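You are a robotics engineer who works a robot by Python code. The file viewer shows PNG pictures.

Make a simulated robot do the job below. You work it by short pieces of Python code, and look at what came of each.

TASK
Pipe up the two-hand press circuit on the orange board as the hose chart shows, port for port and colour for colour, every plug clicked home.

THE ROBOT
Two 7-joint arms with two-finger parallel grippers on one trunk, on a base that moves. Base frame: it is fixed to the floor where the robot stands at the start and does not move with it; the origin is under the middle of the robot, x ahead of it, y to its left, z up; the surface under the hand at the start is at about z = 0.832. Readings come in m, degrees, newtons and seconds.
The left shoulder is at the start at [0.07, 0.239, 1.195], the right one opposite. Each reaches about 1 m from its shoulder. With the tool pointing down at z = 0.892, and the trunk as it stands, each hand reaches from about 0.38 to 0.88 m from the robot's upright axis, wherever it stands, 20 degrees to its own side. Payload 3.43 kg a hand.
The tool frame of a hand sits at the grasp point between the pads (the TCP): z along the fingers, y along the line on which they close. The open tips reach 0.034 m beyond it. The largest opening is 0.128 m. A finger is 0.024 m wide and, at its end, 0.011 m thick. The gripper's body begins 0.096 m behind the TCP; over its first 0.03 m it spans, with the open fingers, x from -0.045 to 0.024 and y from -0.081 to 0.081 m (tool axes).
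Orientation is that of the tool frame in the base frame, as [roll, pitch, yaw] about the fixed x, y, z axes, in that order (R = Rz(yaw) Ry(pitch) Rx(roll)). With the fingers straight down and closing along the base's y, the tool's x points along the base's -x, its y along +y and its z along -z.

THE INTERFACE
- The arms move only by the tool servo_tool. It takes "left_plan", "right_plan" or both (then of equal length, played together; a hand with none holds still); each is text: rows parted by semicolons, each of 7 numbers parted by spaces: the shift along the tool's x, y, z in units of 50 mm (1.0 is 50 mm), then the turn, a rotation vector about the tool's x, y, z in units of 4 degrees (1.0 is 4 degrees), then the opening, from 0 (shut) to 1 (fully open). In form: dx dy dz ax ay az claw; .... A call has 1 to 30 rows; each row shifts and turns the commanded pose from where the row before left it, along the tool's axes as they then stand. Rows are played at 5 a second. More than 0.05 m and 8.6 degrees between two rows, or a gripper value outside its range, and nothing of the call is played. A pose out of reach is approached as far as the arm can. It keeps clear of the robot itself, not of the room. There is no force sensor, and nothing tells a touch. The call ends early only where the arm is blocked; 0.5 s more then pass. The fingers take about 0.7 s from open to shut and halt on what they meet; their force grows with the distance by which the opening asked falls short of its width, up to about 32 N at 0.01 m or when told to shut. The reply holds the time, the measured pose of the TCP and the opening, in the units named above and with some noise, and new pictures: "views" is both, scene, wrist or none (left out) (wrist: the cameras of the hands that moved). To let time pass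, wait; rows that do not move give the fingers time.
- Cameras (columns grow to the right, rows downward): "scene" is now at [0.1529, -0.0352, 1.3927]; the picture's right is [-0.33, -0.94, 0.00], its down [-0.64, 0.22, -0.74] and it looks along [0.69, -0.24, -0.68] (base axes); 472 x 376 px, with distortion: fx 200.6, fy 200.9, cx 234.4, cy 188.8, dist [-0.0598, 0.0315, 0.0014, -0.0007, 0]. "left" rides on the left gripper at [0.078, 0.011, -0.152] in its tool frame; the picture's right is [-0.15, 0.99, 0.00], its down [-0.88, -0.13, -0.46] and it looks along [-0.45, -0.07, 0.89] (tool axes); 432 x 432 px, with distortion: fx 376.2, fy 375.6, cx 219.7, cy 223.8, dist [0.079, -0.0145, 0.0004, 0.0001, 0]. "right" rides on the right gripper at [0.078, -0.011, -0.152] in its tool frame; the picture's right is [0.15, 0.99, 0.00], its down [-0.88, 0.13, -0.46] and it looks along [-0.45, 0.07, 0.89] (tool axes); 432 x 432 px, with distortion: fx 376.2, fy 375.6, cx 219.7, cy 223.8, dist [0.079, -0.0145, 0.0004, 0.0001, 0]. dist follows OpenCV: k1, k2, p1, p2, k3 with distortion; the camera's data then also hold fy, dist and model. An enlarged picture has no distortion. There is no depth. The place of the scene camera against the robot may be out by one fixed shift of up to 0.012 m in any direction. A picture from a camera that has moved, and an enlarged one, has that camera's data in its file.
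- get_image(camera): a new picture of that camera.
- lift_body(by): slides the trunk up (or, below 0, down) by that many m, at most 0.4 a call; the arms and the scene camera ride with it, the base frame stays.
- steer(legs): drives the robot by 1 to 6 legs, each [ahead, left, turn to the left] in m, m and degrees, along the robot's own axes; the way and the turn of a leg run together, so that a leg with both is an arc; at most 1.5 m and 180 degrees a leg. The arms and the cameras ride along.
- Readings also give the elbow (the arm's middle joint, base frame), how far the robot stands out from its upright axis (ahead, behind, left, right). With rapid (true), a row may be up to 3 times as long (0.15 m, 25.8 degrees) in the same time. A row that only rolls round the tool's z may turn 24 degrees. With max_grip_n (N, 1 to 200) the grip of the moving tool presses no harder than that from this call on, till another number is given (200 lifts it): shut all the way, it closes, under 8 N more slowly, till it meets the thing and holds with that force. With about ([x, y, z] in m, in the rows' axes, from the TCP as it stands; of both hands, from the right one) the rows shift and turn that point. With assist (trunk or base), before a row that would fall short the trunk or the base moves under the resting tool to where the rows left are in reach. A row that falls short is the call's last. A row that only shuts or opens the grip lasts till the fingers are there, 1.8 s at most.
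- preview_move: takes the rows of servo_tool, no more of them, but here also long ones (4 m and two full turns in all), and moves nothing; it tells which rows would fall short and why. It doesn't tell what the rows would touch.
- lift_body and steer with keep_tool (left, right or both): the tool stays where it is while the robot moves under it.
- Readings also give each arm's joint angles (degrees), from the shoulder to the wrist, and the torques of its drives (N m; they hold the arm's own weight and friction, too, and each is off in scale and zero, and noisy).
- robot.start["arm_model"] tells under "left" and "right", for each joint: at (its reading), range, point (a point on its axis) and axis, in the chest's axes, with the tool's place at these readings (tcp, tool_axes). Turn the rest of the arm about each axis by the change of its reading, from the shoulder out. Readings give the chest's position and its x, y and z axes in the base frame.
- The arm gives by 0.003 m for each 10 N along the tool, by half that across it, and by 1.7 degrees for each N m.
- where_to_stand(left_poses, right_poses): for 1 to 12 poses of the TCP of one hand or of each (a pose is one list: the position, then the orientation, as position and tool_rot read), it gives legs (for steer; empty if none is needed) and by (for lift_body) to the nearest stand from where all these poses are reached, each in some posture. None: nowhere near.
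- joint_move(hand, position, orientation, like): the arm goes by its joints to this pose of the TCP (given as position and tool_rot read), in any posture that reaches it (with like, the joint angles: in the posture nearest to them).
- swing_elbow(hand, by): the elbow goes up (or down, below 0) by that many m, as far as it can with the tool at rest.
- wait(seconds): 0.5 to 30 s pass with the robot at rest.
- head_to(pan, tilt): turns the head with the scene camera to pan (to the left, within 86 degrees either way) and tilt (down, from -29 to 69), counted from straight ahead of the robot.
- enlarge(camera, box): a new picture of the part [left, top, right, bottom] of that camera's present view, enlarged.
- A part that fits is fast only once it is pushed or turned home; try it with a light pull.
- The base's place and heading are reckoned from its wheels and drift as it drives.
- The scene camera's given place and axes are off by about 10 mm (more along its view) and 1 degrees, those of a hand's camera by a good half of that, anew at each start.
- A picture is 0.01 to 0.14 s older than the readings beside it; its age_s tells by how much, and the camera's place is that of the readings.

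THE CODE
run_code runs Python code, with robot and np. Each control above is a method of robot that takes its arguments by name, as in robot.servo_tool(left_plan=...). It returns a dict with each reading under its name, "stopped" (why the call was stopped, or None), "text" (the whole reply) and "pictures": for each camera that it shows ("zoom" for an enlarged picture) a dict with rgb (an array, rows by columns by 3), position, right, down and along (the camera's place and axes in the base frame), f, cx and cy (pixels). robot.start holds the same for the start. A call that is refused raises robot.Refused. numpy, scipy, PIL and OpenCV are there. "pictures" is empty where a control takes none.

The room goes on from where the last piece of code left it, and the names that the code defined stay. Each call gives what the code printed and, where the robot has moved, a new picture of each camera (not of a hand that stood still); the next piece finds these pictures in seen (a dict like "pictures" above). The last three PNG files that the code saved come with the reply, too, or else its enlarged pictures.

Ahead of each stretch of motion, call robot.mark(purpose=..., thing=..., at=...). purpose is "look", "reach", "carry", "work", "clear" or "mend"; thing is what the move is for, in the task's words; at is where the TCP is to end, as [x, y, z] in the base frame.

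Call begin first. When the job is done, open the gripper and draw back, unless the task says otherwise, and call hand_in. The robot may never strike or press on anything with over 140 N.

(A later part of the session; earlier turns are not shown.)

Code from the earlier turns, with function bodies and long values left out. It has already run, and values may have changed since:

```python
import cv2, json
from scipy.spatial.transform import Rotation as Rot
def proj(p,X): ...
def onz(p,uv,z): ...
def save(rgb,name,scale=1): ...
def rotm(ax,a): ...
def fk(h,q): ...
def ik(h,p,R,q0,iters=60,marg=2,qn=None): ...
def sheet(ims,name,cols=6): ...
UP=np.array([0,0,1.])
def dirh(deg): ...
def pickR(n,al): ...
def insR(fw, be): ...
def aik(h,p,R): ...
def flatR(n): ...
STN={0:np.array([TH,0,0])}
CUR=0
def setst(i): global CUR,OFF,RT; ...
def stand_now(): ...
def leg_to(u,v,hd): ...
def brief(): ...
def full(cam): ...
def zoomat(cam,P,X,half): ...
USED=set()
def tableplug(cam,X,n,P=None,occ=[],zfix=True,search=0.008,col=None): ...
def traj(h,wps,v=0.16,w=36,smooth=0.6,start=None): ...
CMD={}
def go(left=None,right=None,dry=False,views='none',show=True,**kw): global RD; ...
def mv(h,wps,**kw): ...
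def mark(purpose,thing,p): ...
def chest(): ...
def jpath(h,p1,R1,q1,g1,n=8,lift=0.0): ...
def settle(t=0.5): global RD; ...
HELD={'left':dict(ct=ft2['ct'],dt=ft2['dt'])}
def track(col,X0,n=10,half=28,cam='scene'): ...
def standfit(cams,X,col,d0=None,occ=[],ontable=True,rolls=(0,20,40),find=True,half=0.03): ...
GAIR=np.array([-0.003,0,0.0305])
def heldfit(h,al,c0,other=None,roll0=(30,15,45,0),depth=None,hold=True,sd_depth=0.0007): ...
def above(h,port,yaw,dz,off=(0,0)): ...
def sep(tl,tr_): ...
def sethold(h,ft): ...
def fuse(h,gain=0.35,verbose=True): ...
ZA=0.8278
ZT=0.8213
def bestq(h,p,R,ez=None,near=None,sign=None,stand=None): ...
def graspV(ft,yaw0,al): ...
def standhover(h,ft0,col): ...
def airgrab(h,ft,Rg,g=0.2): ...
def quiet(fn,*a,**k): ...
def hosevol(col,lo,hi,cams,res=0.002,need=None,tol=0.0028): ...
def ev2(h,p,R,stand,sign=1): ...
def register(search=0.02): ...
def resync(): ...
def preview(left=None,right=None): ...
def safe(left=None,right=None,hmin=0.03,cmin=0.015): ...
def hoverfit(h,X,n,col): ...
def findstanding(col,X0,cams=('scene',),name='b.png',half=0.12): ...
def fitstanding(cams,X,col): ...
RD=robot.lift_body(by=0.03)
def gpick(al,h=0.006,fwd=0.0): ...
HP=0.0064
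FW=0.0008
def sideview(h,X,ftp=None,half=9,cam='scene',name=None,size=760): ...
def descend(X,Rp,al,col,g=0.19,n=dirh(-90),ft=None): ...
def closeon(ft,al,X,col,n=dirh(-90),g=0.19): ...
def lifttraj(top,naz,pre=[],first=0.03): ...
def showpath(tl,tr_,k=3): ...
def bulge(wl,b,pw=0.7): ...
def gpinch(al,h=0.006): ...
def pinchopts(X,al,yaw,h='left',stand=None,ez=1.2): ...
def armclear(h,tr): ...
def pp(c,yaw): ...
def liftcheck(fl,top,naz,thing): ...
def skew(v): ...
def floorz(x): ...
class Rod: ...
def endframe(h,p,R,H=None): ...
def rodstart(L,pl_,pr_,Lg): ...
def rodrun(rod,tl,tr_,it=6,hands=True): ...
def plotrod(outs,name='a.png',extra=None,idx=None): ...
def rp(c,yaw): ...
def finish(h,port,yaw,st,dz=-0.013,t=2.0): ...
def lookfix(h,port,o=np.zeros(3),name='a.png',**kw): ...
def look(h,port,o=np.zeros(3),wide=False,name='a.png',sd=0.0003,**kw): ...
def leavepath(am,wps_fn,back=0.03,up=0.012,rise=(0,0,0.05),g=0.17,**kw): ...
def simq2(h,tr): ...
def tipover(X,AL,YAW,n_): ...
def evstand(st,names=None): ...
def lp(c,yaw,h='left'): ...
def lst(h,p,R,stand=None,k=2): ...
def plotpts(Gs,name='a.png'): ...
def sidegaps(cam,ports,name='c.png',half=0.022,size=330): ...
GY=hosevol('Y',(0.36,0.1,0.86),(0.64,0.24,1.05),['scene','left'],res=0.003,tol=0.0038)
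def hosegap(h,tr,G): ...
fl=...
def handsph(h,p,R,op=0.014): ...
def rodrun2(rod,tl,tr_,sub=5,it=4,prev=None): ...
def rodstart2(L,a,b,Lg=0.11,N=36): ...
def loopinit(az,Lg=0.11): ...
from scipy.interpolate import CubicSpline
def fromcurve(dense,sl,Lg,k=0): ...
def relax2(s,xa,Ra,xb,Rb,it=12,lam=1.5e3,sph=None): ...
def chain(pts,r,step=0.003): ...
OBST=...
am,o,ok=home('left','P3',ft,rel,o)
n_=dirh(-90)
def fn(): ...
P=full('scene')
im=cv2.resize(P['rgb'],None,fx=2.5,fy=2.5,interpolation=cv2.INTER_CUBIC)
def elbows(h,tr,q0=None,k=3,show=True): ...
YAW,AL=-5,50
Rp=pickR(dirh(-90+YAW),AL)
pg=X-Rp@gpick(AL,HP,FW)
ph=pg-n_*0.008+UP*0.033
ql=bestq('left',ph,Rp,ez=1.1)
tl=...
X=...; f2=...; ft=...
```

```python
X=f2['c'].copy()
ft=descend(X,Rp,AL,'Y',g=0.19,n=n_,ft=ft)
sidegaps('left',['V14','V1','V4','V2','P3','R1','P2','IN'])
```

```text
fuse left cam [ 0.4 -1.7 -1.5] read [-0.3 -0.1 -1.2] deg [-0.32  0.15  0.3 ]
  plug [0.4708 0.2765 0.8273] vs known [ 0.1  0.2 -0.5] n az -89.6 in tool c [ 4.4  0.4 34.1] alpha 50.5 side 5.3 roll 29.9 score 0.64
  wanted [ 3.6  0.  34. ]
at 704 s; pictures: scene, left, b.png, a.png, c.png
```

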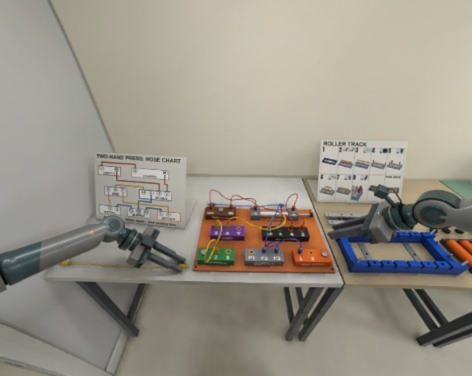

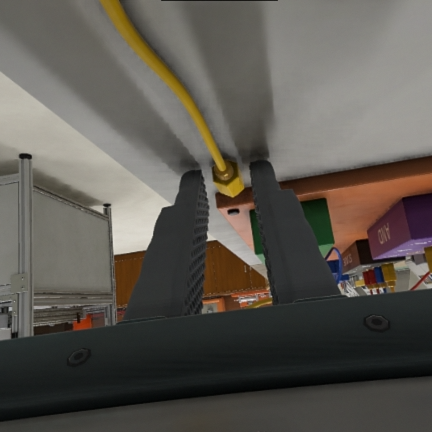

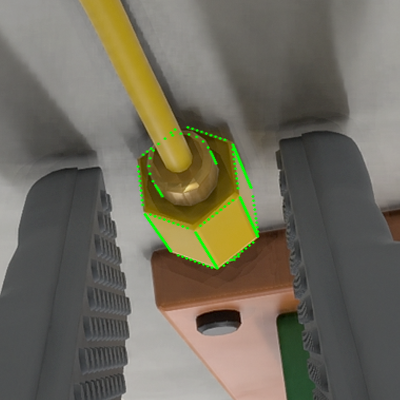

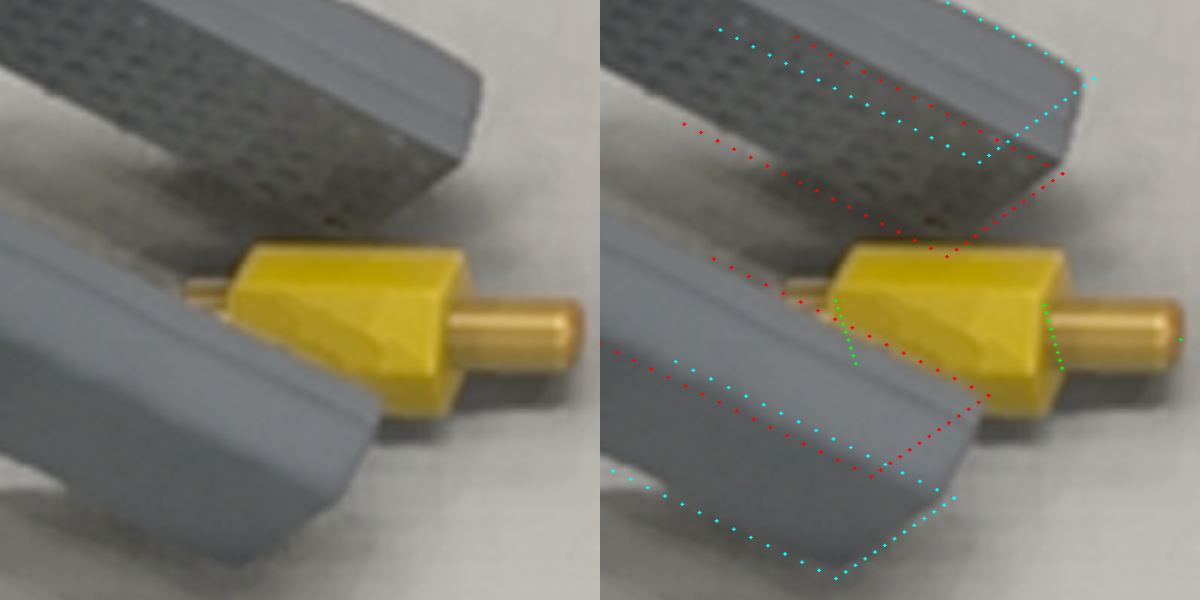

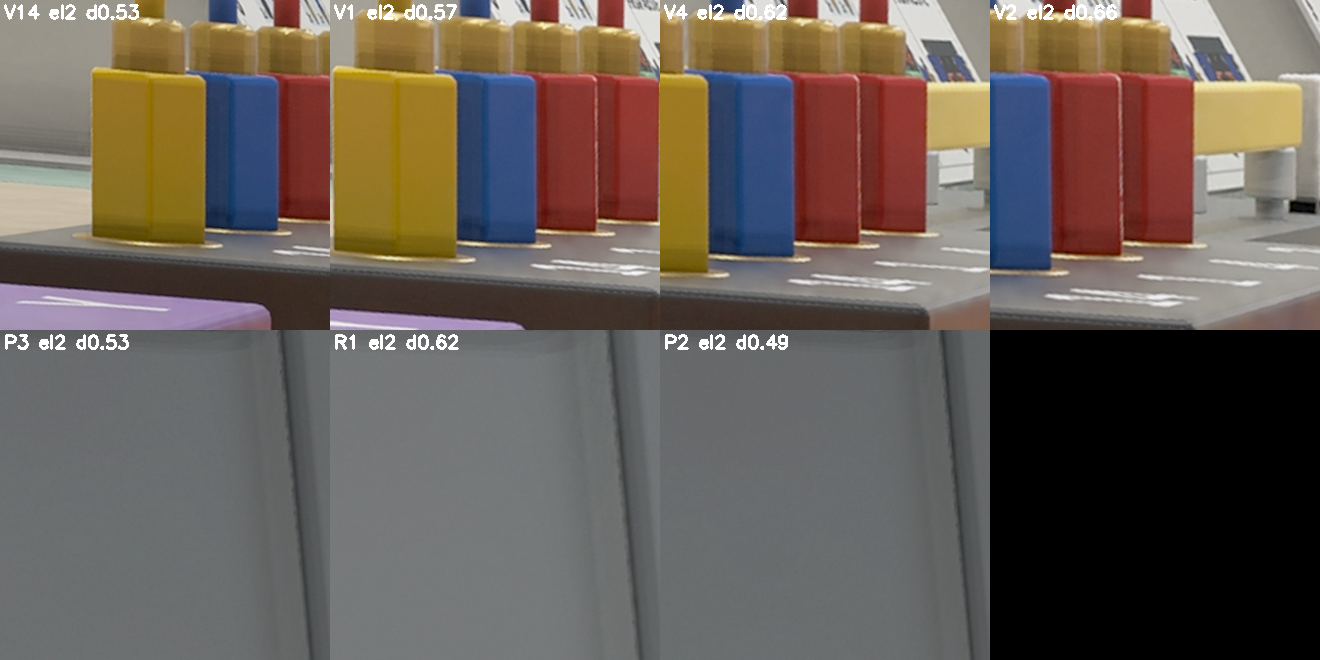

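```python
P=full('scene'); f3=tableplug('scene',onz(P,np.array([65,263.]),ZA),dirh(90),P=P,col='Y'); print(f3['c'],f3['score'],np.linalg.norm(f3['c']-X))
fl=closeon(ft,AL,X,'Y',n=n_)
def exitpose(c,psi,el,zd):
    "left tool pose with the hose leaving the held plug (centre c) toward azimuth psi, elevation el; tool z as near zd as the grip allows"
    d=-(np.cos(np.radians(el))*dirh(psi)+np.sin(np.radians(el))*UP); H=HELD['left']; dt=H['dt']/np.linalg.norm(H['dt']); zd=np.array(zd,float); hh_=zd-(zd@d)*d; hh_/=np.linalg.norm(hh_)
    ht=np.array([0,0,1.])-dt[2]*dt; ht/=np.linalg.norm(ht); R=np.c_[d,hh_,np.cross(d,hh_)]@np.c_[dt,ht,np.cross(dt,ht)].T; return np.array(c)-R@H['ct'],R
def standc(anchor,Lcc,psi,el,margin):
    th=np.radians(90+el); lam=0.045; loss=2*lam*(1-np.cos(th/2))+0.0175*(1-np.cos(th)); off=2*lam*np.sin(th/2)+0.0175*np.sin(th)
    return np.r_[np.array(anchor)-off*dirh(psi)[:2],0.845+Lcc-loss-margin]
def worst_elbow(tr,k=2):
    C,c=chest(); out=[]
    for p,R,g in tr[::k]:
        s=aik('left',(p-c)@C,C.T@R); s=s[s[:,5]>0]; out.append((s[:,7:10]@C.T+c)[:,1].max() if len(s) else np.nan)
    print('  worst elbow v',np.round(out,3))
print(standc([0.57,0.33],0.434,90,0,0), standc([0.57,0.33],0.434,-85,68,0))
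```

```text
[0.4689 0.7098 0.8278] 0.48020611653098483 0.4336097247552623
  shift [ 0.4  0.4 -0.7]
left c [ 3.9 -0.1 34.1] alpha 50.6 side -0.4 roll 30.7 score 0.65 nose [-11.3  -0.2  52.6] op 0.0146
[0.57   0.2489 1.2351] [0.5617 0.4245 1.1724]
at 706 s; pictures: scene, left, b.png, a.png
```

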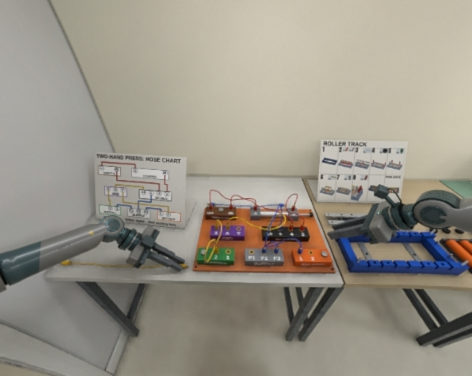

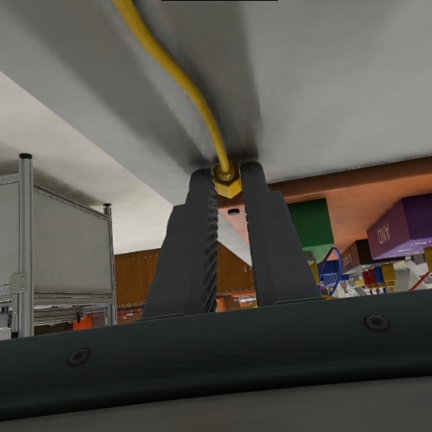

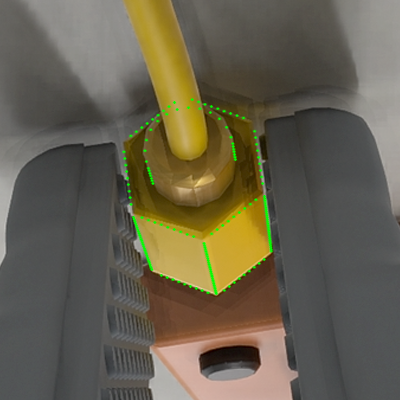

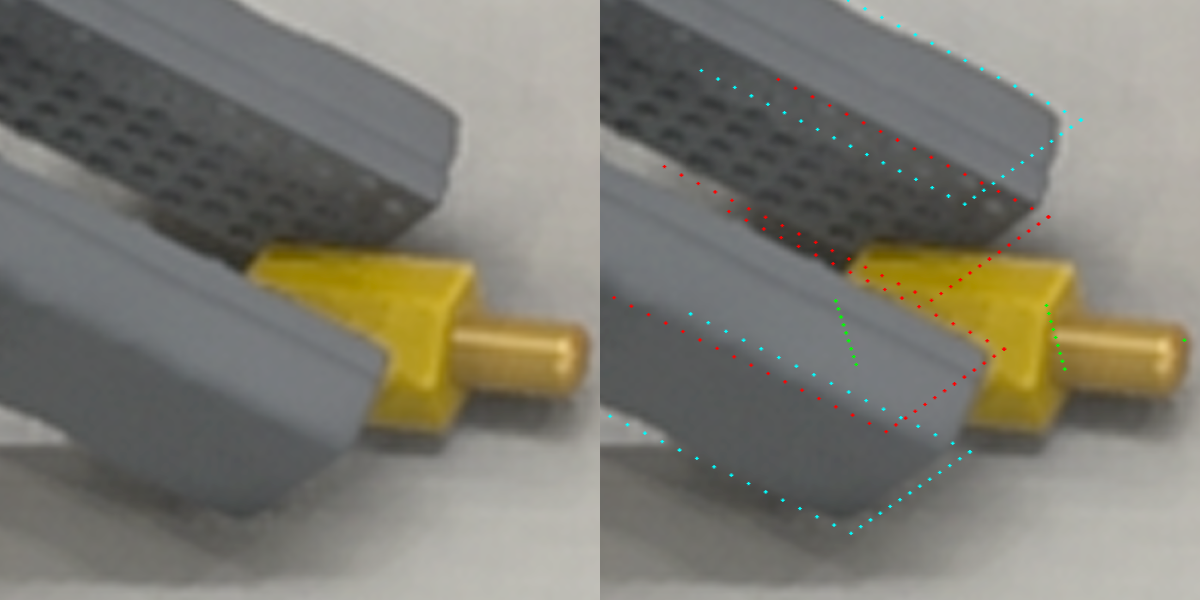

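```python
def untwist_path(anchor,Lcc,zend=(0.5,-0.4,-0.77),last=-80,start=None,m=0.008):
    p0,R0=start or CMD['left']; c0=p0+R0@HELD['left']['ct']; z0=R0[:,2]; top=standc(anchor,Lcc,90,0,m+0.004); wp=[]
    for dz,fr_,t in ((-0.16,0.5,0),(-0.06,0.85,0.9),(-0.012,1,0.8)):
        c=c0+(top-c0)*fr_; c[2]=top[2]+dz; wp.append(exitpose(c,86,0,z0*(1-fr_*0.3)+np.array(zend)*fr_*0.3)+(0,t))
    for psi,el,f_,mm,t in ((68,22,0.45,m,0.7),(35,45,0.7,m,0.8),(-5,58,0.9,m,0.8),(-48,65,1,m*0.8,0.8),(last,66,1,m*0.6,0.9)):
        wp.append(exitpose(standc(anchor,Lcc,psi,el,mm),psi,el,z0*(1-f_)+np.array(zend)*f_)+(0,t))
    return traj('left',wp,v=0.16,w=42,smooth=0.6,start=(p0,R0))
st=(CMD['left'][0]+[0,0,0.03],CMD['left'][1])
for zend in ((0.5,-0.4,-0.77),(0.6,-0.2,-0.77)):
  for anchor in ((0.565,0.335),(0.585,0.32)):
    tl=untwist_path(anchor,0.434,zend,start=st); print(zend,anchor,len(tl)); elbows('left',tl,k=5); worst_elbow(tl,4)
showpath(tl,[CMD['right']+(0,)],3)
save(fl['ims'][0],'a.png')
```

```text
(0.5, -0.4, -0.77) (0.565, 0.335) 42
  ok True elbow v max 0.681 [[0.21, 0.66, 1.12], [0.23, 0.67, 1.17], [0.26, 0.66, 1.2], [0.29, 0.64, 1.22], [0.29, 0.65, 1.23], [0.29, 0.65, 1.24], [0.29, 0.66, 1.25], [0.26, 0.67, 1.26], [0.25, 0.68, 1.26]] end q [67, 71, -41, 116, -95, 100, -5]
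  worst elbow v [0.666 0.677 0.679 0.671 0.664 0.67  0.676 0.678 0.682 0.692 0.695]
(0.5, -0.4, -0.77) (0.585, 0.32) 42
  ok True elbow v max 0.668 [[0.22, 0.66, 1.12], [0.24, 0.67, 1.17], [0.28, 0.65, 1.2], [0.31, 0.63, 1.22], [0.31, 0.63, 1.23], [0.31, 0.64, 1.23], [0.31, 0.64, 1.25], [0.28, 0.66, 1.26], [0.27, 0.67, 1.26]] end q [70, 67, -44, 113, -97, 100, -5]
  worst elbow v [0.665 0.674 0.672 0.659 0.65  0.656 0.663 0.665 0.668 0.68  0.684]
(0.6, -0.2, -0.77) (0.565, 0.335) 41
  ok True elbow v max 0.685 [[0.21, 0.66, 1.12], [0.23, 0.67, 1.17], [0.26, 0.66, 1.2], [0.29, 0.65, 1.22], [0.3, 0.65, 1.24], [0.3, 0.64, 1.25], [0.3, 0.65, 1.26], [0.26, 0.67, 1.27], [0.24, 0.69, 1.27]] end q [70, 72, -46, 123, -103, 98, 12]
  worst elbow v [0.666 0.678 0.681 0.673 0.667 0.669 0.669 0.666 0.676 0.691 0.696]
(0.6, -0.2, -0.77) (0.585, 0.32) 41
  ok True elbow v max 0.672 [[0.22, 0.66, 1.12], [0.24, 0.67, 1.17], [0.28, 0.65, 1.2], [0.31, 0.63, 1.22], [0.32, 0.63, 1.24], [0.32, 0.63, 1.25], [0.32, 0.63, 1.27], [0.28, 0.66, 1.27], [0.27, 0.67, 1.27]] end q [73, 69, -49, 121, -104, 98, 12]
  worst elbow v [0.665 0.675 0.673 0.662 0.653 0.655 0.655 0.652 0.662 0.678 0.684]
0 l c [0.47 0.28 0.86] hose dir [0.1 1.  0. ] z [-0.1 -0.8 -0.6] | r c [ 0.51 -0.23  0.98] hose dir [0. 0. 1.] z [ 0.4  0.5 -0.8]
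3 l c [0.49 0.27 0.93] hose dir [0.1 1.  0. ] z [-0.  -0.8 -0.6] | r c [ 0.51 -0.23  0.98] hose dir [0. 0. 1.] z [ 0.4  0.5 -0.8]
6 l c [0.52 0.26 1.02] hose dir [0.1 1.  0. ] z [ 0.  -0.8 -0.6] | r c [ 0.51 -0.23  0.98] hose dir [0. 0. 1.] z [ 0.4  0.5 -0.8]
9 l c [0.54 0.25 1.1 ] hose dir [ 0.1  1.  -0. ] z [ 0.  -0.8 -0.6] | r c [ 0.51 -0.23  0.98] hose dir [0. 0. 1.] z [ 0.4  0.5 -0.8]
12 l c [0.57 0.24 1.16] hose dir [ 0.1  1.  -0. ] z [ 0.1 -0.8 -0.6] | r c [ 0.51 -0.23  0.98] hose dir [0. 0. 1.] z [ 0.4  0.5 -0.8]
15 l c [0.58 0.24 1.2 ] hose dir [0.1 1.  0. ] z [ 0.1 -0.8 -0.6] | r c [ 0.51 -0.23  0.98] hose dir [0. 0. 1.] z [ 0.4  0.5 -0.8]
18 l c [0.57 0.24 1.21] hose dir [0.2 1.  0.1] z [ 0.1 -0.7 -0.7] | r c [ 0.51 -0.23  0.98] hose dir [0. 0. 1.] z [ 0.4  0.5 -0.8]
21 l c [0.55 0.24 1.21] hose dir [0.4 0.8 0.4] z [ 0.1 -0.6 -0.8] | r c [ 0.51 -0.23  0.98] hose dir [0. 0. 1.] z [ 0.4  0.5 -0.8]
24 l c [0.52 0.25 1.19] hose dir [0.5 0.6 0.6] z [ 0.1 -0.5 -0.8] | r c [ 0.51 -0.23  0.98] hose dir [0. 0. 1.] z [ 0.4  0.5 -0.8]
27 l c [0.5  0.28 1.18] hose dir [0.6 0.3 0.8] z [ 0.1 -0.4 -0.9] | r c [ 0.51 -0.23  0.98] hose dir [0. 0. 1.] z [ 0.4  0.5 -0.8]
30 l c [0.49 0.33 1.17] hose dir [ 0.5 -0.   0.9] z [ 0.1 -0.2 -1. ] | r c [ 0.51 -0.23  0.98] hose dir [0. 0. 1.] z [ 0.4  0.5 -0.8]
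33 l c [0.51 0.38 1.17] hose dir [ 0.3 -0.3  0.9] z [ 0.3 -0.  -1. ] | r c [ 0.51 -0.23  0.98] hose dir [0. 0. 1.] z [ 0.4  0.5 -0.8]
36 l c [0.54 0.4  1.17] hose dir [ 0.2 -0.4  0.9] z [ 0.4 -0.  -0.9] | r c [ 0.51 -0.23  0.98] hose dir [0. 0. 1.] z [ 0.4  0.5 -0.8]
39 l c [0.57 0.41 1.17] hose dir [ 0.1 -0.4  0.9] z [ 0.4 -0.  -0.9] | r c [ 0.51 -0.23  0.98] hose dir [0. 0. 1.] z [ 0.4  0.5 -0.8]
at 706 s; pictures: a.png
```

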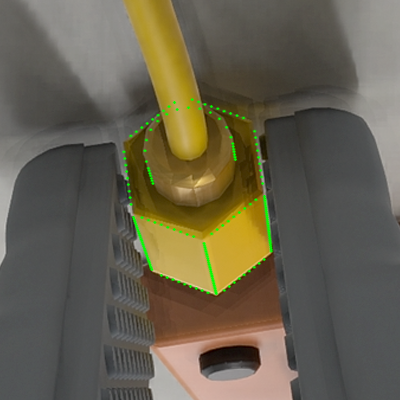

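```python
S5=(-0.08,0.025,-2.0); print({k:round(v) for k,v in evstand(S5+(1.29,),['Y','R2','L1','P1','g3']).items()})
top=standc((0.58,0.325),0.434,-80,66,0.005)
okk=liftcheck(fl,top,-90,'yellow hose (AND Y to right button 2)'); print(okk)
def drive(u,v,hd,**kw):
    global RD
    RD=robot.steer(legs=[[float(x) for x in leg_to(u,v,hd)]],**kw); print('  steer stopped:',RD['stopped']); settle()
    n=max(STN)+1; STN[n]=STN[CUR].copy(); setst(n)
    try: register()
    except Exception as e: print('  register failed',e)
    resync(); print('  stand',np.round(stand_now(),3),'stands out',RD['stands out'])
if okk: drive(*S5,keep_tool='left'); brief()
```

```text
{'Y': 23, 'R2': 31, 'L1': 15, 'P1': 21, 'g3': 14}
left c [ 4.  -0.1 34.2] alpha 50.7 side -0.2 roll 30.4 score 0.67 nose [-11.2  -0.2  52.7] op 0.0146
True
  steer stopped: None
  registered on 4 rings: shift mm [ 0.5 -1.5] turn -0.17 residual [0.1 0.1 0.2]
  stand [-0.083  0.02  -1.567  1.298] stands out [0.652, 0.299, 0.667, 0.674]
t 710.0 stopped None stand [-0.083  0.02  -1.567  1.298]
  left [0.4712 0.3031 0.8838] z [-0.064 -0.765 -0.641] op 0.0146 q [37, 57, -52, 88, -65, 68, 96] elb [0.17 0.6  1.11]
  right [ 0.5227 -0.235   1.0023] z [ 0.341  0.514 -0.787] op 0.0277 q [97, 59, -117, 111, -88, 32, -11] elb [ 0.22 -0.57  1.31]
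at 710 s; pictures: scene, right, left, b.png
```

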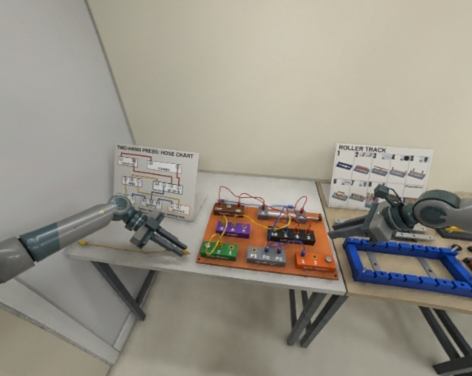

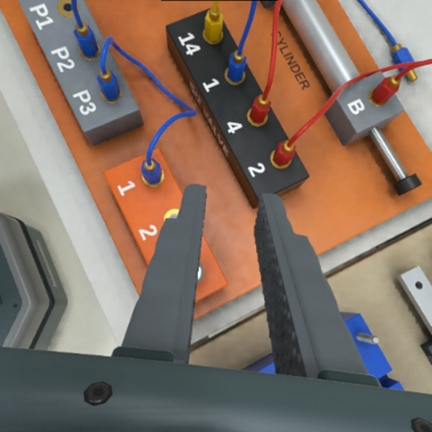

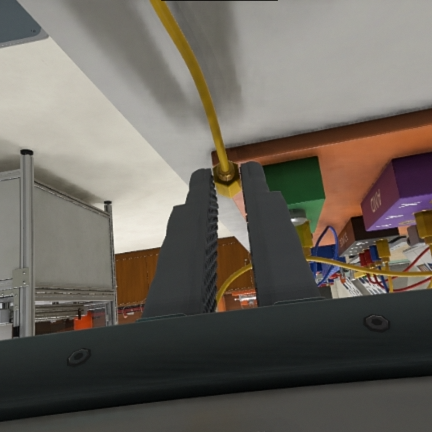

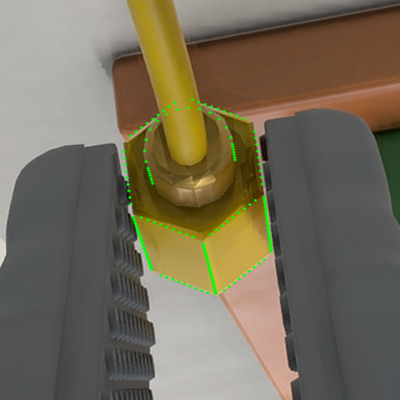

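```python
anchor=(0.57,0.33)
tl=untwist_path(anchor,0.434,(0.5,-0.4,-0.77)); elbows('left',tl,k=6); worst_elbow(tl,4)
if safe(left=tl,cmin=0.025):
    mark('carry','yellow hose (AND Y to right button 2)',tl[-1][0]); go(left=tl); settle(1.0)
    X=findstanding('Y',np.r_[anchor,0.845],half=0.13)
```

```text
ok True elbow v max 0.623 [[0.18, 0.6, 1.11], [0.2, 0.61, 1.16], [0.25, 0.59, 1.21], [0.26, 0.58, 1.23], [0.25, 0.6, 1.23], [0.24, 0.6, 1.25], [0.22, 0.62, 1.26]] end q [72, 63, -45, 104, -98, 99, -17]
  worst elbow v [0.609 0.62  0.62  0.61  0.603 0.616 0.622 0.624 0.631 0.638 0.639]
  hand-hand min 0.461 at 6; chart/wall [0.151 0.489] [0 0]
  sim left ok True clear 0.062 end q [72, 63, -45, 104, -98, 99, -17] elbow [0.21 0.62 1.25] max dq 8
  preview 41 rows: every row is in reach
  left at [0.5382 0.4308 1.1997] err mm [-1.6 -0.5 -0.3] deg [-0.14  0.18  0.12] op 0.0143 q [77, 65, -52, 105, -95, 96, -15] elb [0.21 0.63 1.27]
  blobs [[0.577, 0.331, 0.845], [0.549, 0.165, 0.845], [0.531, 0.162, 0.845]]
at 720 s; pictures: scene, left, b.png
```

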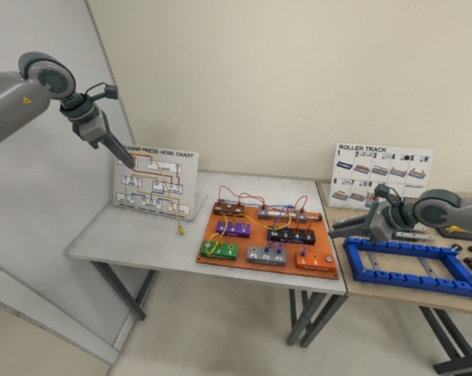

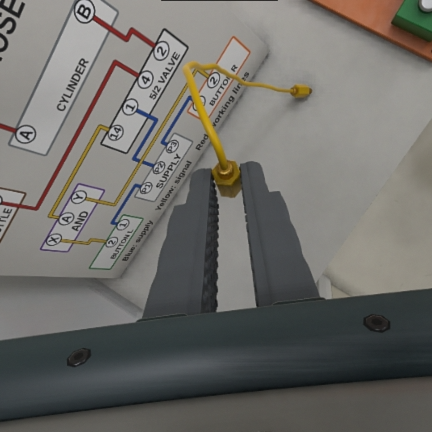

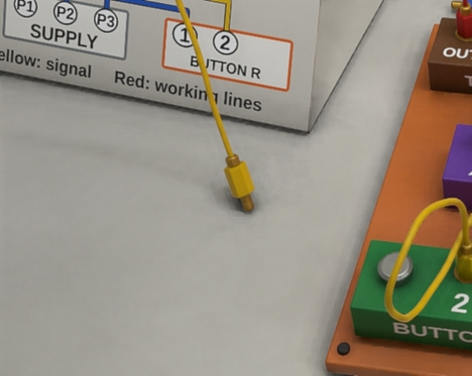

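```python
fts=[quiet(standfit,['scene','left'],X,'Y',d0=np.r_[t,-np.sqrt(1-t[0]**2-t[1]**2)]) for t in ((0,0),(-0.2,0),(-0.35,0),(-0.3,-0.2),(-0.45,-0.1))]
fs=max(fts,key=lambda f:f['score']); print([round(f['score'],2) for f in fts],fs['c'],fs['R'][:,2]); sheet(fs['ims'],'a.png',2)
fl=heldfit('left',HELD['left']['al'],HELD['left']['ct'],depth='keep',roll0=(30,15,45,0),sd_depth=0.0003); save(fl['ims'][0],'b.png')
for y0 in (0,30,60):
    Rg=graspV(fs,y0,50); pg=fs['c']-Rg@GAIR; print(ev2('right',pg,Rg,stand_now()))
```

```text
[np.float64(0.35), np.float64(0.37), np.float64(0.35), np.float64(0.38), np.float64(0.36)] [0.5787 0.3325 0.8439] [-0.352  -0.2879 -0.8906]
left c [ 4.1  0.1 34.2] alpha 49.7 side 0.7 roll 44.7 score 0.61 nose [-11.4   0.3  52.5] op 0.0143
  grasp yaw 22.6 tool z [ 0.26  0.   -0.96]
(-99, None)
  grasp yaw 22.6 tool z [ 0.26  0.   -0.96]
(-99, None)
  grasp yaw 87.7 tool z [-0.24  0.39 -0.89]
(-99, None)
at 720 s; pictures: a.png, b.png
```

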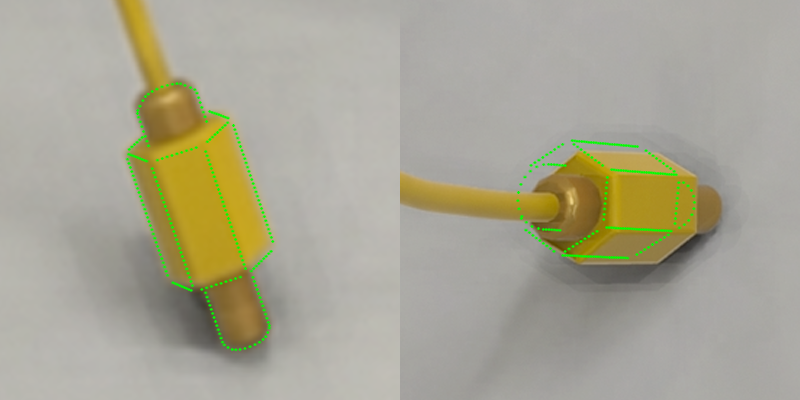

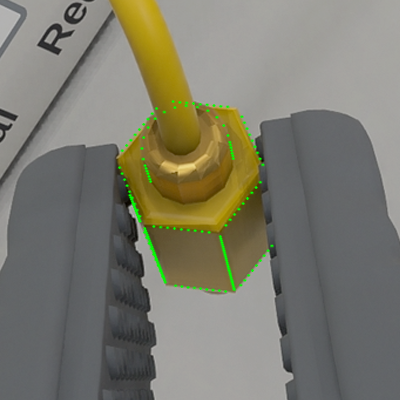

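```python
G=hosevol('Y',(0.52,0.29,0.85),(0.68,0.46,1.26),['scene','left'],res=0.003,tol=0.0036)
for z0 in np.arange(0.85,1.26,0.02):
    m=G[(G[:,2]>=z0)&(G[:,2]<z0+0.02)]
    if len(m): print(round(z0,2),np.median(m,0).round(3),m.min(0).round(3),m.max(0).round(3),len(m))
p,R=CMD['left']; print(p+R@HELD['left']['ct'])
z=zoomat('scene',full('scene'),np.array([0.58,0.38,1.04]),60); save(z['rgb'],'a.png',1.8)
```

```text
0.85 [0.574 0.332 0.856] [0.565 0.326 0.85 ] [0.589 0.341 0.868] 142
0.87 [0.565 0.329 0.871] [0.562 0.329 0.871] [0.571 0.332 0.877] 9
0.91 [0.676 0.401 0.928] [0.673 0.398 0.922] [0.679 0.401 0.928] 5
0.93 [0.67  0.398 0.934] [0.664 0.395 0.931] [0.676 0.404 0.943] 20
1.07 [0.619 0.374 1.084] [0.616 0.371 1.075] [0.634 0.383 1.087] 9
1.09 [0.614 0.371 1.09 ] [0.613 0.371 1.09 ] [0.616 0.371 1.09 ] 2
1.15 [0.633 0.437 1.166] [0.631 0.434 1.162] [0.637 0.437 1.168] 4
1.17 [0.559 0.413 1.183] [0.55  0.377 1.174] [0.595 0.419 1.189] 42
1.19 [0.568 0.401 1.198] [0.547 0.377 1.192] [0.586 0.413 1.204] 51
1.21 [0.535 0.371 1.222] [0.532 0.368 1.21 ] [0.556 0.377 1.225] 8
[0.5535 0.4237 1.1694]
at 720 s; pictures: a.png
```

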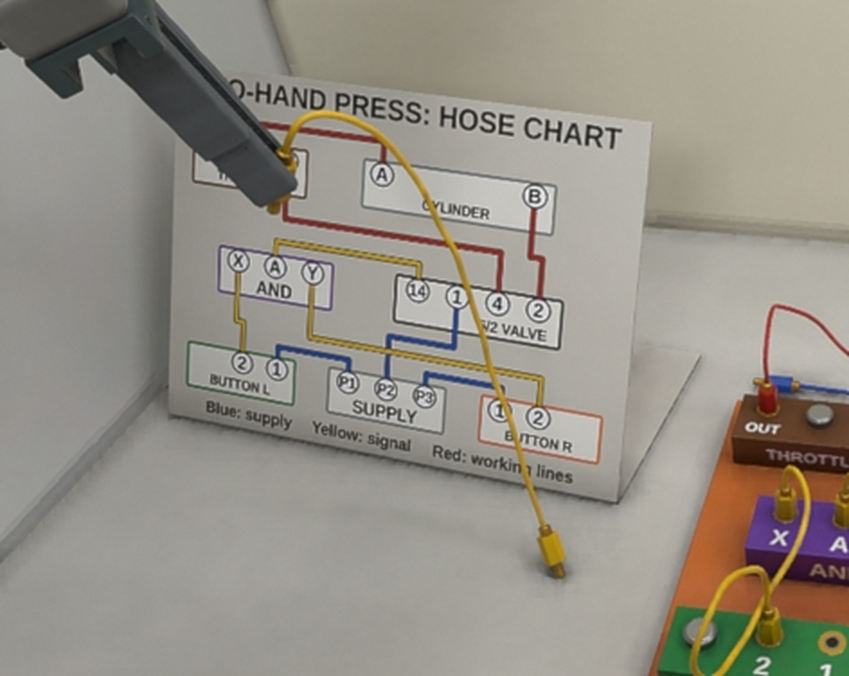

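```python
p,R=CMD['left']; tl=mv('left',[(p+[-0.033,-0.024,0.007],R,0,1.6)],smooth=0.6)
if safe(left=tl,cmin=0.025):
    go(left=tl); settle(1.0)
    X=findstanding('Y',np.array([0.57,0.33,0.845]),half=0.1); fs=fitstanding(['scene'],X,'Y'); save(fs['ims'][0],'a.png')
```

```text
hand-hand min 0.592 at 10; chart/wall [0.257 0.489] [0 0]
  sim left ok True clear 0.051 end q [78, 66, -52, 111, -94, 97, -10] elbow [0.2  0.63 1.27] max dq 1
  preview 11 rows: every row is in reach
  left at [0.5072 0.4082 1.2066] err mm [ 0.5  0.9 -0.4] deg [-0.07  0.01  0.17] op 0.0127 q [78, 67, -52, 113, -93, 97, -9] elb [0.2  0.64 1.28]
  blobs [[0.575, 0.33, 0.845], [0.539, 0.163, 0.845]]
  standing [0.577  0.3322 0.8437] d [-0.271 -0.266 -0.925] tilt 22.3 scores [np.float64(0.68), np.float64(0.68), np.float64(0.69), np.float64(0.69), np.float64(0.69)]
at 724 s; pictures: scene, left, b.png, a.png
```

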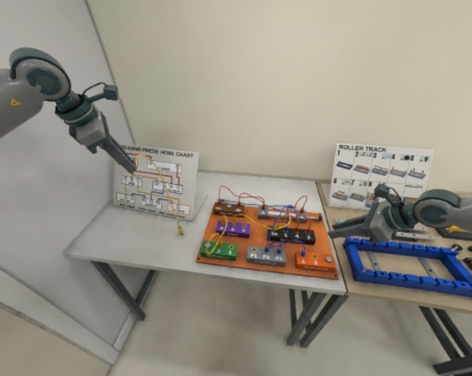

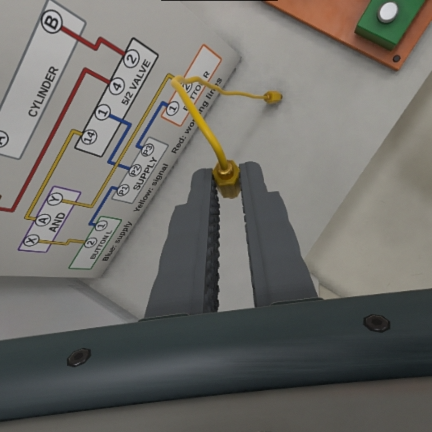

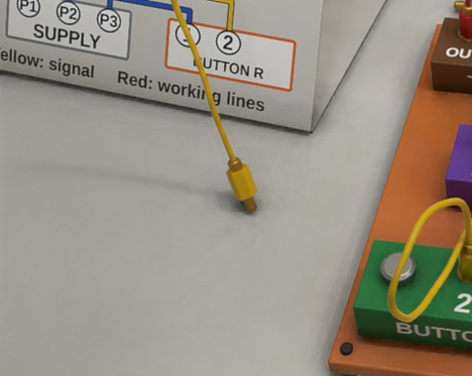

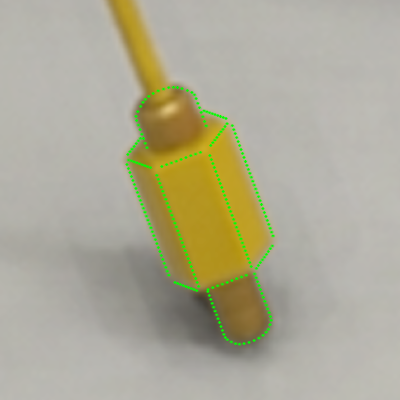

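```python
fl=heldfit('left',HELD['left']['al'],HELD['left']['ct'],depth='keep',roll0=(0,15,45),sd_depth=0.0003); save(fl['ims'][0],'b.png')
f2=quiet(standfit,['left'],fs['c'],'Y',d0=fs['R'][:,2]); print(f2['c'],f2['R'][:,2],f2['score']); save(f2['ims'][0],'a.png')
for al in (50,44,38):
  for y0 in (20,80):
    Rg=graspV(fs,y0,al); pg=fs['c']-Rg@GAIR; print(al,ev2('right',pg,Rg,stand_now()))
```

```text
left c [ 3.9  0.  34.1] alpha 49.0 side 0.6 roll 56.7 score 0.65 nose [-11.8   0.3  52.2] op 0.0127
[0.5752 0.3325 0.8438] [-0.2723 -0.278  -0.9212] 0.6745309420963346
  grasp yaw 28.6 tool z [ 0.32  0.08 -0.94]
50 (-99, None)
  grasp yaw 91.9 tool z [-0.23  0.42 -0.88]
50 (-99, None)
  grasp yaw 28.6 tool z [ 0.4   0.14 -0.91]
44 (-99, None)
  grasp yaw 91.9 tool z [-0.21  0.51 -0.83]
44 (-99, None)
  grasp yaw 28.6 tool z [ 0.48  0.19 -0.86]
38 (-99, None)
  grasp yaw 91.9 tool z [-0.19  0.6  -0.78]
38 (-99, None)
at 724 s; pictures: b.png, a.png
```

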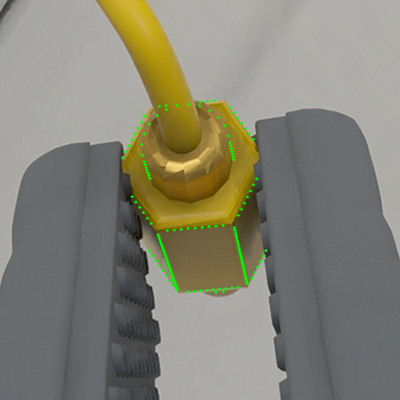

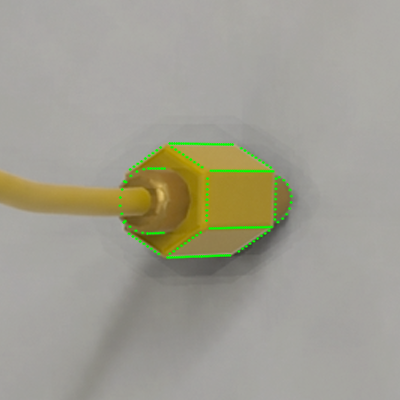

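```python
sethold('left',fl)
p,R=CMD['left']; tl=mv('left',[(p+[-0.003,-0.042,0.008],R,0,1.8)],smooth=0.6)
if safe(left=tl,cmin=0.025):
    go(left=tl); settle(1.5)
    X=findstanding('Y',np.array([0.57,0.32,0.845]),half=0.1); mid,amp,z=track('Y',X,n=3); fs=fitstanding(['scene'],mid,'Y'); save(fs['ims'][0],'a.png')
    for y0 in (20,50,80):
        Rg=graspV(fs,y0,50); pg=fs['c']-Rg@GAIR; print(ev2('right',pg,Rg,stand_now()))
```

```text
hand-hand min 0.555 at 11; chart/wall [0.285 0.489] [0 0]
  sim left ok True clear 0.052 end q [79, 62, -52, 114, -94, 99, -4] elbow [0.22 0.62 1.27] max dq 1
  preview 12 rows: every row is in reach
  left at [0.5038 0.3646 1.2146] err mm [ 0.1 -0.7 -0.4] deg [-0.03  0.17  0.15] op 0.0127 q [79, 62, -52, 116, -94, 100, -2] elb [0.23 0.62 1.27]
  blobs [[0.572, 0.323, 0.845], [0.549, 0.165, 0.845], [0.531, 0.159, 0.845]]
t 729.3 mid [0.5715 0.3234 0.845 ] amp mm [0. 0. 0.]
  standing [0.5748 0.3244 0.8449] d [-0.173  0.055 -0.983] tilt 10.5 scores [np.float64(0.75), np.float64(0.75), np.float64(0.75), np.float64(0.75), np.float64(0.75)]
  grasp yaw 24.9 tool z [ 0.44  0.31 -0.84]
(np.float64(5.377942025723939), array([  64.0725,  -17.6221,  -89.269 ,   56.7861, -138.921 ,   59.4303,   59.8062]))
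  grasp yaw 24.9 tool z [ 0.44  0.31 -0.84]
(np.float64(5.377942025723939), array([  64.0725,  -17.6221,  -89.269 ,   56.7861, -138.921 ,   59.4303,   59.8062]))
  grasp yaw 84.2 tool z [-0.07  0.68 -0.73]
(np.float64(3.3200894982348643), array([  71.1072,  -19.5526, -107.0348,   25.3201,  -43.6247,   48.1673,  -59.4559]))
at 729 s; pictures: scene, left, b.png, a.png
```

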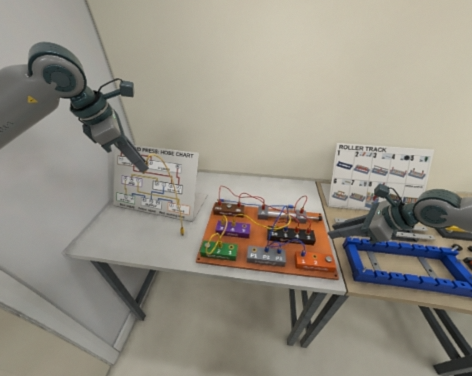

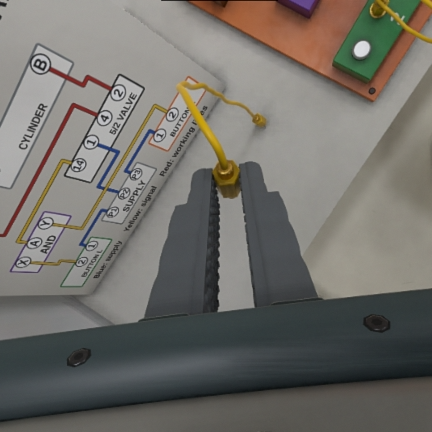

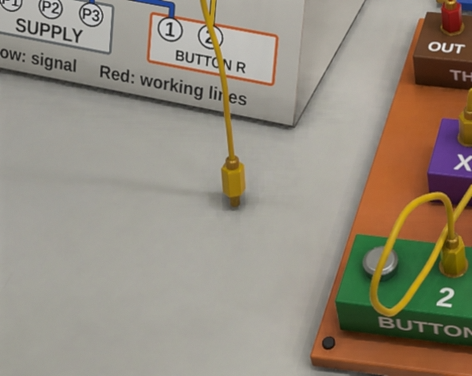

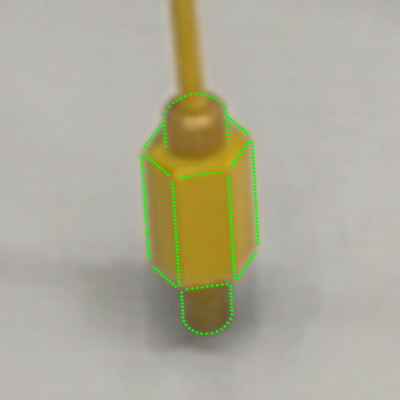

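```python
Rg=graspV(fs,25,50); pg=fs['c']-Rg@GAIR; ph=pg-Rg[:,2]*0.022
tr_=mv('right',[(np.array([0.47,-0.12,1.05]),insR(dirh(50),38),0.22),(np.array([0.44,0.08,1.06]),insR(dirh(46),37),0.22),(np.array([0.455,0.245,1.01]),Rg,0.22),(np.array([0.51,0.295,0.92]),Rg,0.22),(ph,Rg,0.2,0.8)],v=0.2)
hosegap('right',tr_,GY); hosegap('right',tr_[:12],OBST[:,:3])
if safe(right=tr_+[(pg,Rg,0.2)]):
    mark('reach','other plug of the third yellow hose',pg); go(right=tr_); settle(); fuse('right',0.5)
    ft=standhover('right',fs,'Y'); save(ft['im'],'a.png')
```

```text
grasp yaw 24.9 tool z [ 0.44  0.31 -0.84]
  hose gap [0.3  0.29 0.26 0.24 0.21 0.18 0.15 0.13 0.11 0.08 0.06 0.03 0.03 0.04 0.06 0.05 0.03 0.03 0.03 0.03 0.04 0.04 0.04]
  hose gap [0.15 0.14 0.12 0.09 0.07 0.06 0.06 0.07 0.1  0.13 0.15 0.17]
  hand-hand min 0.074 at 16; chart/wall [0.287 0.064] [ 0 23]
  sim right ok True clear 0.140 end q [73, -19, -105, 57, -126, 51, 69] elbow [ 0.36 -0.06  1.17] max dq 14
  preview 24 rows: every row is in reach
  right at [0.5527 0.3095 0.8899] err mm [-1.1  0.5 -0.7] deg [-0.17 -0.28  0.07] op 0.0258 q [74, -16, -103, 66, -130, 56, 73] elb [ 0.37 -0.08  1.18]
  fuse right cam [-0.9  0.4 -0.6] read [-0.8  0.2  1. ] deg [-0.18 -0.27  0.05]
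  plug [0.5732 0.3249 0.845 ] d [-0.1901  0.0434 -0.9808] in tool c [-3.9 -0.8 52.1] alpha 48.8 side 0.0 roll 2.1 score 0.71
at 736 s; pictures: scene, right, a.png
```

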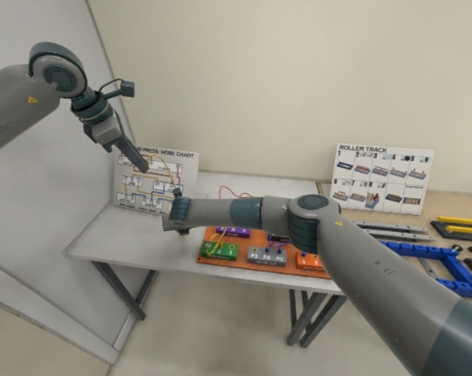

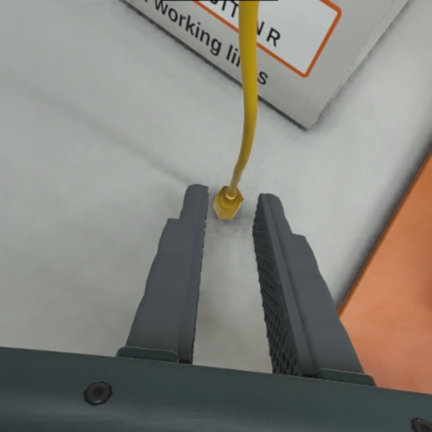

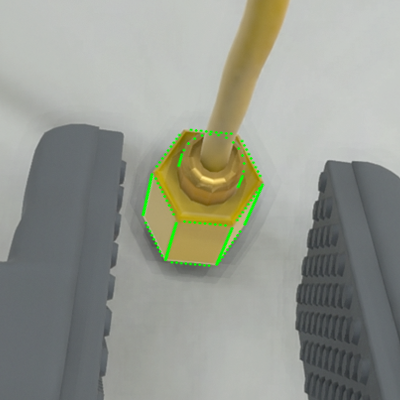

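```python
Rg=graspV(ft,25,50); pg=ft['c']-Rg@GAIR
if preview(None,mv('right',[(pg,Rg,0.2)])):
    fr=airgrab('right',ft,Rg); save(fr['ims'][0],'a.png')
    fl=heldfit('left',HELD['left']['al'],HELD['left']['ct'],depth='keep',roll0=(0,15,45),sd_depth=0.0003); sethold('left',fl); save(fl['ims'][0],'b.png')
    print(HELD)
```

```text
grasp yaw 27.2 tool z [ 0.42  0.32 -0.85]
  preview 4 rows: every row is in reach
right c [-3.1  0.  32.1] alpha 49.9 side -0.4 roll 0.5 score 0.66 nose [-18.5  -0.1  50.4] op 0.0128
right c [-3.1  0.  32.1] alpha 49.9 side -0.4 roll 0.4 score 0.66 nose [-18.5  -0.1  50.4] op 0.0128
left c [ 3.9  0.  34.1] alpha 49.0 side 0.5 roll 57.2 score 0.64 nose [-11.8   0.2  52.2] op 0.0127
{'left': {'ct': array([0.0039, 0.    , 0.0341]), 'dt': array([-0.6558,  0.0088,  0.7549]), 'al': np.float64(49.018296882850684), 'roll': np.float64(2.770827338771184)}, 'right': {'ct': array([-0.0031,  0.    ,  0.0321]), 'dt': array([-0.6445, -0.007 ,  0.7646]), 'al': np.float64(49.869215187898796), 'roll': np.float64(59.60678349489591)}}
at 739 s; pictures: scene, right, a.png, b.png
```

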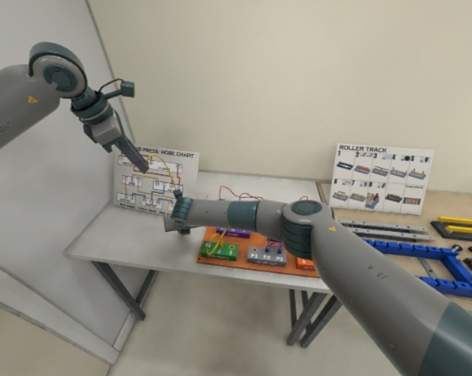

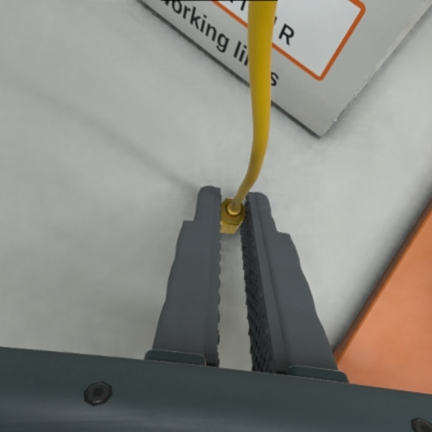

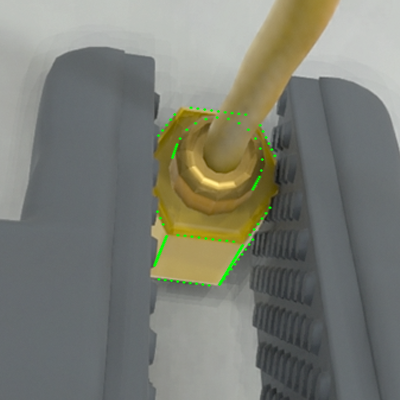

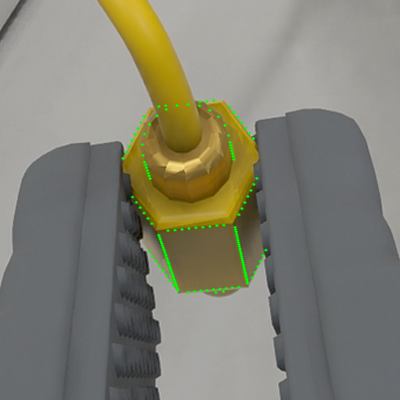

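```python
YL,YR=-14,0
p0,R0=CMD['right']
tr_=mv('right',[(p0+[0.0,-0.012,0.05],R0,0,0.7),rp([0.585,0.24,1.02],25)+(1.1,),rp([0.595,0.11,1.09],18)+(1.0,),rp([0.58,-0.12,1.10],8)+(1.7,)],smooth=0.6)
pl0,Rl0=CMD['left']; cl=pl0+Rl0@HELD['left']['ct']
tl=mv('left',[(pl0+[-0.005,0.025,-0.005],Rl0,0,0.9),lp([0.515,0.375,1.15],-38)+(1.0,),lp([0.51,0.27,1.10],-30)+(1.0,),lp([0.51,0.10,1.04],YL-4)+(1.6,)],smooth=0.6)
sep(tl,tr_); safe(tl,tr_); hosegap('right',tr_,GY); hosegap('left',tl,GY); hosegap('right',tr_,OBST[:,:3])
for y in (-15,-5,5,15): e=ev2('right',*above('right','R2',y,-0.013),stand_now()); print(y,e)
for y in (-22,-12,0): e=ev2('left',*above('left','Y',y,-0.013),stand_now()); print(y,e)
def rodstart3(L,a,b,Lg=0.11,gam=6,N=36):
    rod=Rod(L,Lg,N=N); xa,Ra=endframe('left',*a[:2]); xb,Rb=endframe('right',*b[:2]); t0=Ra[:,2]; hd=np.r_[(xb-xa)[:2],0]; hd/=np.linalg.norm(hd)
    pts=np.array([xa,xa+t0*0.015+hd*0.003,xa+t0*0.02+hd*0.03,xa+hd*0.06+UP*-0.02,(xa+xb)/2+hd*0.035,xb-Rb[:,2]*0.05,xb]); s_=np.r_[0,np.cumsum(np.linalg.norm(np.diff(pts,axis=0),axis=1))]
    x=CubicSpline(s_,pts)(np.linspace(0,s_[-1],N+1)); t=np.diff(x,axis=0); t/=np.linalg.norm(t,axis=1)[:,None]; Rs=[]; Rc=Ra
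    for v in list(t)+[Rb[:,2]]:
        ax=np.cross(Rc[:,2],v); n=np.linalg.norm(ax); Rc=Rot.from_rotvec(ax/max(n,1e-9)*np.arctan2(n,Rc[:,2]@v)).as_matrix()@Rc; Rs.append(Rc)
    e=Rb.T@Rs[-1]; rod.off=rotm([0,0,1],np.arctan2(e[1,0],e[0,0])); rod.R=np.array(Rs[:-1]); rod.gam=gam; relax2(rod,xa,Ra,xb,Rb@rod.off,it=60); return rod
rod=rodstart3(0.399,CMD['left'],CMD['right']); r2,out=rodrun2(rod,tl+[tl[-1]]*3,tr_)
l2=traj('left',[lp([0.53,0.085,0.93],YL)+(0,1.2),lp([0.618,0.074,0.91],YL)+(1.2,),above('left','Y',YL,-0.013)+(0,1)],start=tl[-1][:2]); r3,o3=rodrun2(r2,l2,[tr_[-1]])
b2=traj('right',[above('right','R2',YR,0.1)+(0,1.2),above('right','R2',YR,-0.013)+(0,1.5)],start=tr_[-1][:2]); r4,o4=rodrun2(r3,[l2[-1]],b2+[b2[-1]]*5)
print([round(r.tw) for r in (rod,r2,r3,r4)],np.round([o_[:,2].min() for o_ in out[::3]],2)); plotrod([out[8],out[14],out[-1],o3[-1],o4[-1]])
```

```text
sep [0.34 0.34 0.33 0.31 0.3  0.28 0.26 0.24 0.22 0.21 0.2  0.2  0.19 0.19 0.19 0.19 0.2  0.2  0.21 0.21 0.22 0.22 0.23 0.23 0.24 0.24]
  hand-hand min 0.085 at 8; chart/wall [0.249 0.067] [16  0]
  sim left ok True clear 0.017 end q [60, 35, -65, 134, -143, 97, 65] elbow [0.32 0.47 1.13] max dq 7
  sim right ok True clear 0.145 end q [98, 38, -98, 121, -126, 74, 80] elbow [ 0.32 -0.47  1.34] max dq 4
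  preview 26 rows: every row is in reach
  hose gap [0.04 0.05 0.05 0.05 0.06 0.06 0.07 0.08 0.1  0.1  0.1  0.1  0.09 0.09 0.09 0.1  0.1  0.11 0.13 0.14 0.16 0.18 0.2  0.22 0.23 0.24]
  hose gap [0.28 0.28 0.28 0.28 0.29 0.29 0.28 0.28 0.27 0.27 0.26 0.25 0.23 0.2  0.18 0.16 0.14 0.13 0.11 0.1  0.09 0.08 0.08 0.07 0.07 0.07]
  hose gap [0.22 0.22 0.22 0.22 0.22 0.21 0.21 0.2  0.2  0.2  0.2  0.19 0.18 0.18 0.17 0.15 0.13 0.11 0.09 0.08 0.07 0.07 0.07 0.08 0.09 0.09]
-15 (np.float64(18.01874486296066), array([  89.7536,   29.5844, -128.9813,  122.1195, -150.6186,   79.039 ,  127.0566]))
-5 (np.float64(12.433081534419898), array([  91.2579,   33.0222, -131.7995,  123.7856, -156.5669,   71.6646,  120.487 ]))
5 (np.float64(9.684159218372827), array([  65.1069,   46.7021,  -96.8206,  124.2804, -159.3158,   72.6311,   84.6689]))
15 (np.float64(13.519559939806811), array([  37.4586,   46.5976,  -60.1248,  123.5755, -155.4804,   71.6998,   51.2917]))
-22 (np.float64(18.126201240925297), array([  71.4198,   32.4691,  -99.2094,  104.8363, -150.8738,   57.6783,   72.1723]))
-12 (np.float64(17.99961389059166), array([  88.441 ,   22.805 , -124.1187,  104.8693, -151.0004,   57.1432,  103.3477]))
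0 (np.float64(22.185162429084983), array([  86.815 ,   18.8848, -121.5354,  103.0479, -146.8148,   67.4948,  110.811 ]))
[-27, -64, -49, -51] [0.86 0.9  0.95 1.02 1.07 1.1  1.1  1.08 1.06 1.06]
at 739 s; pictures: scene, a.png
```

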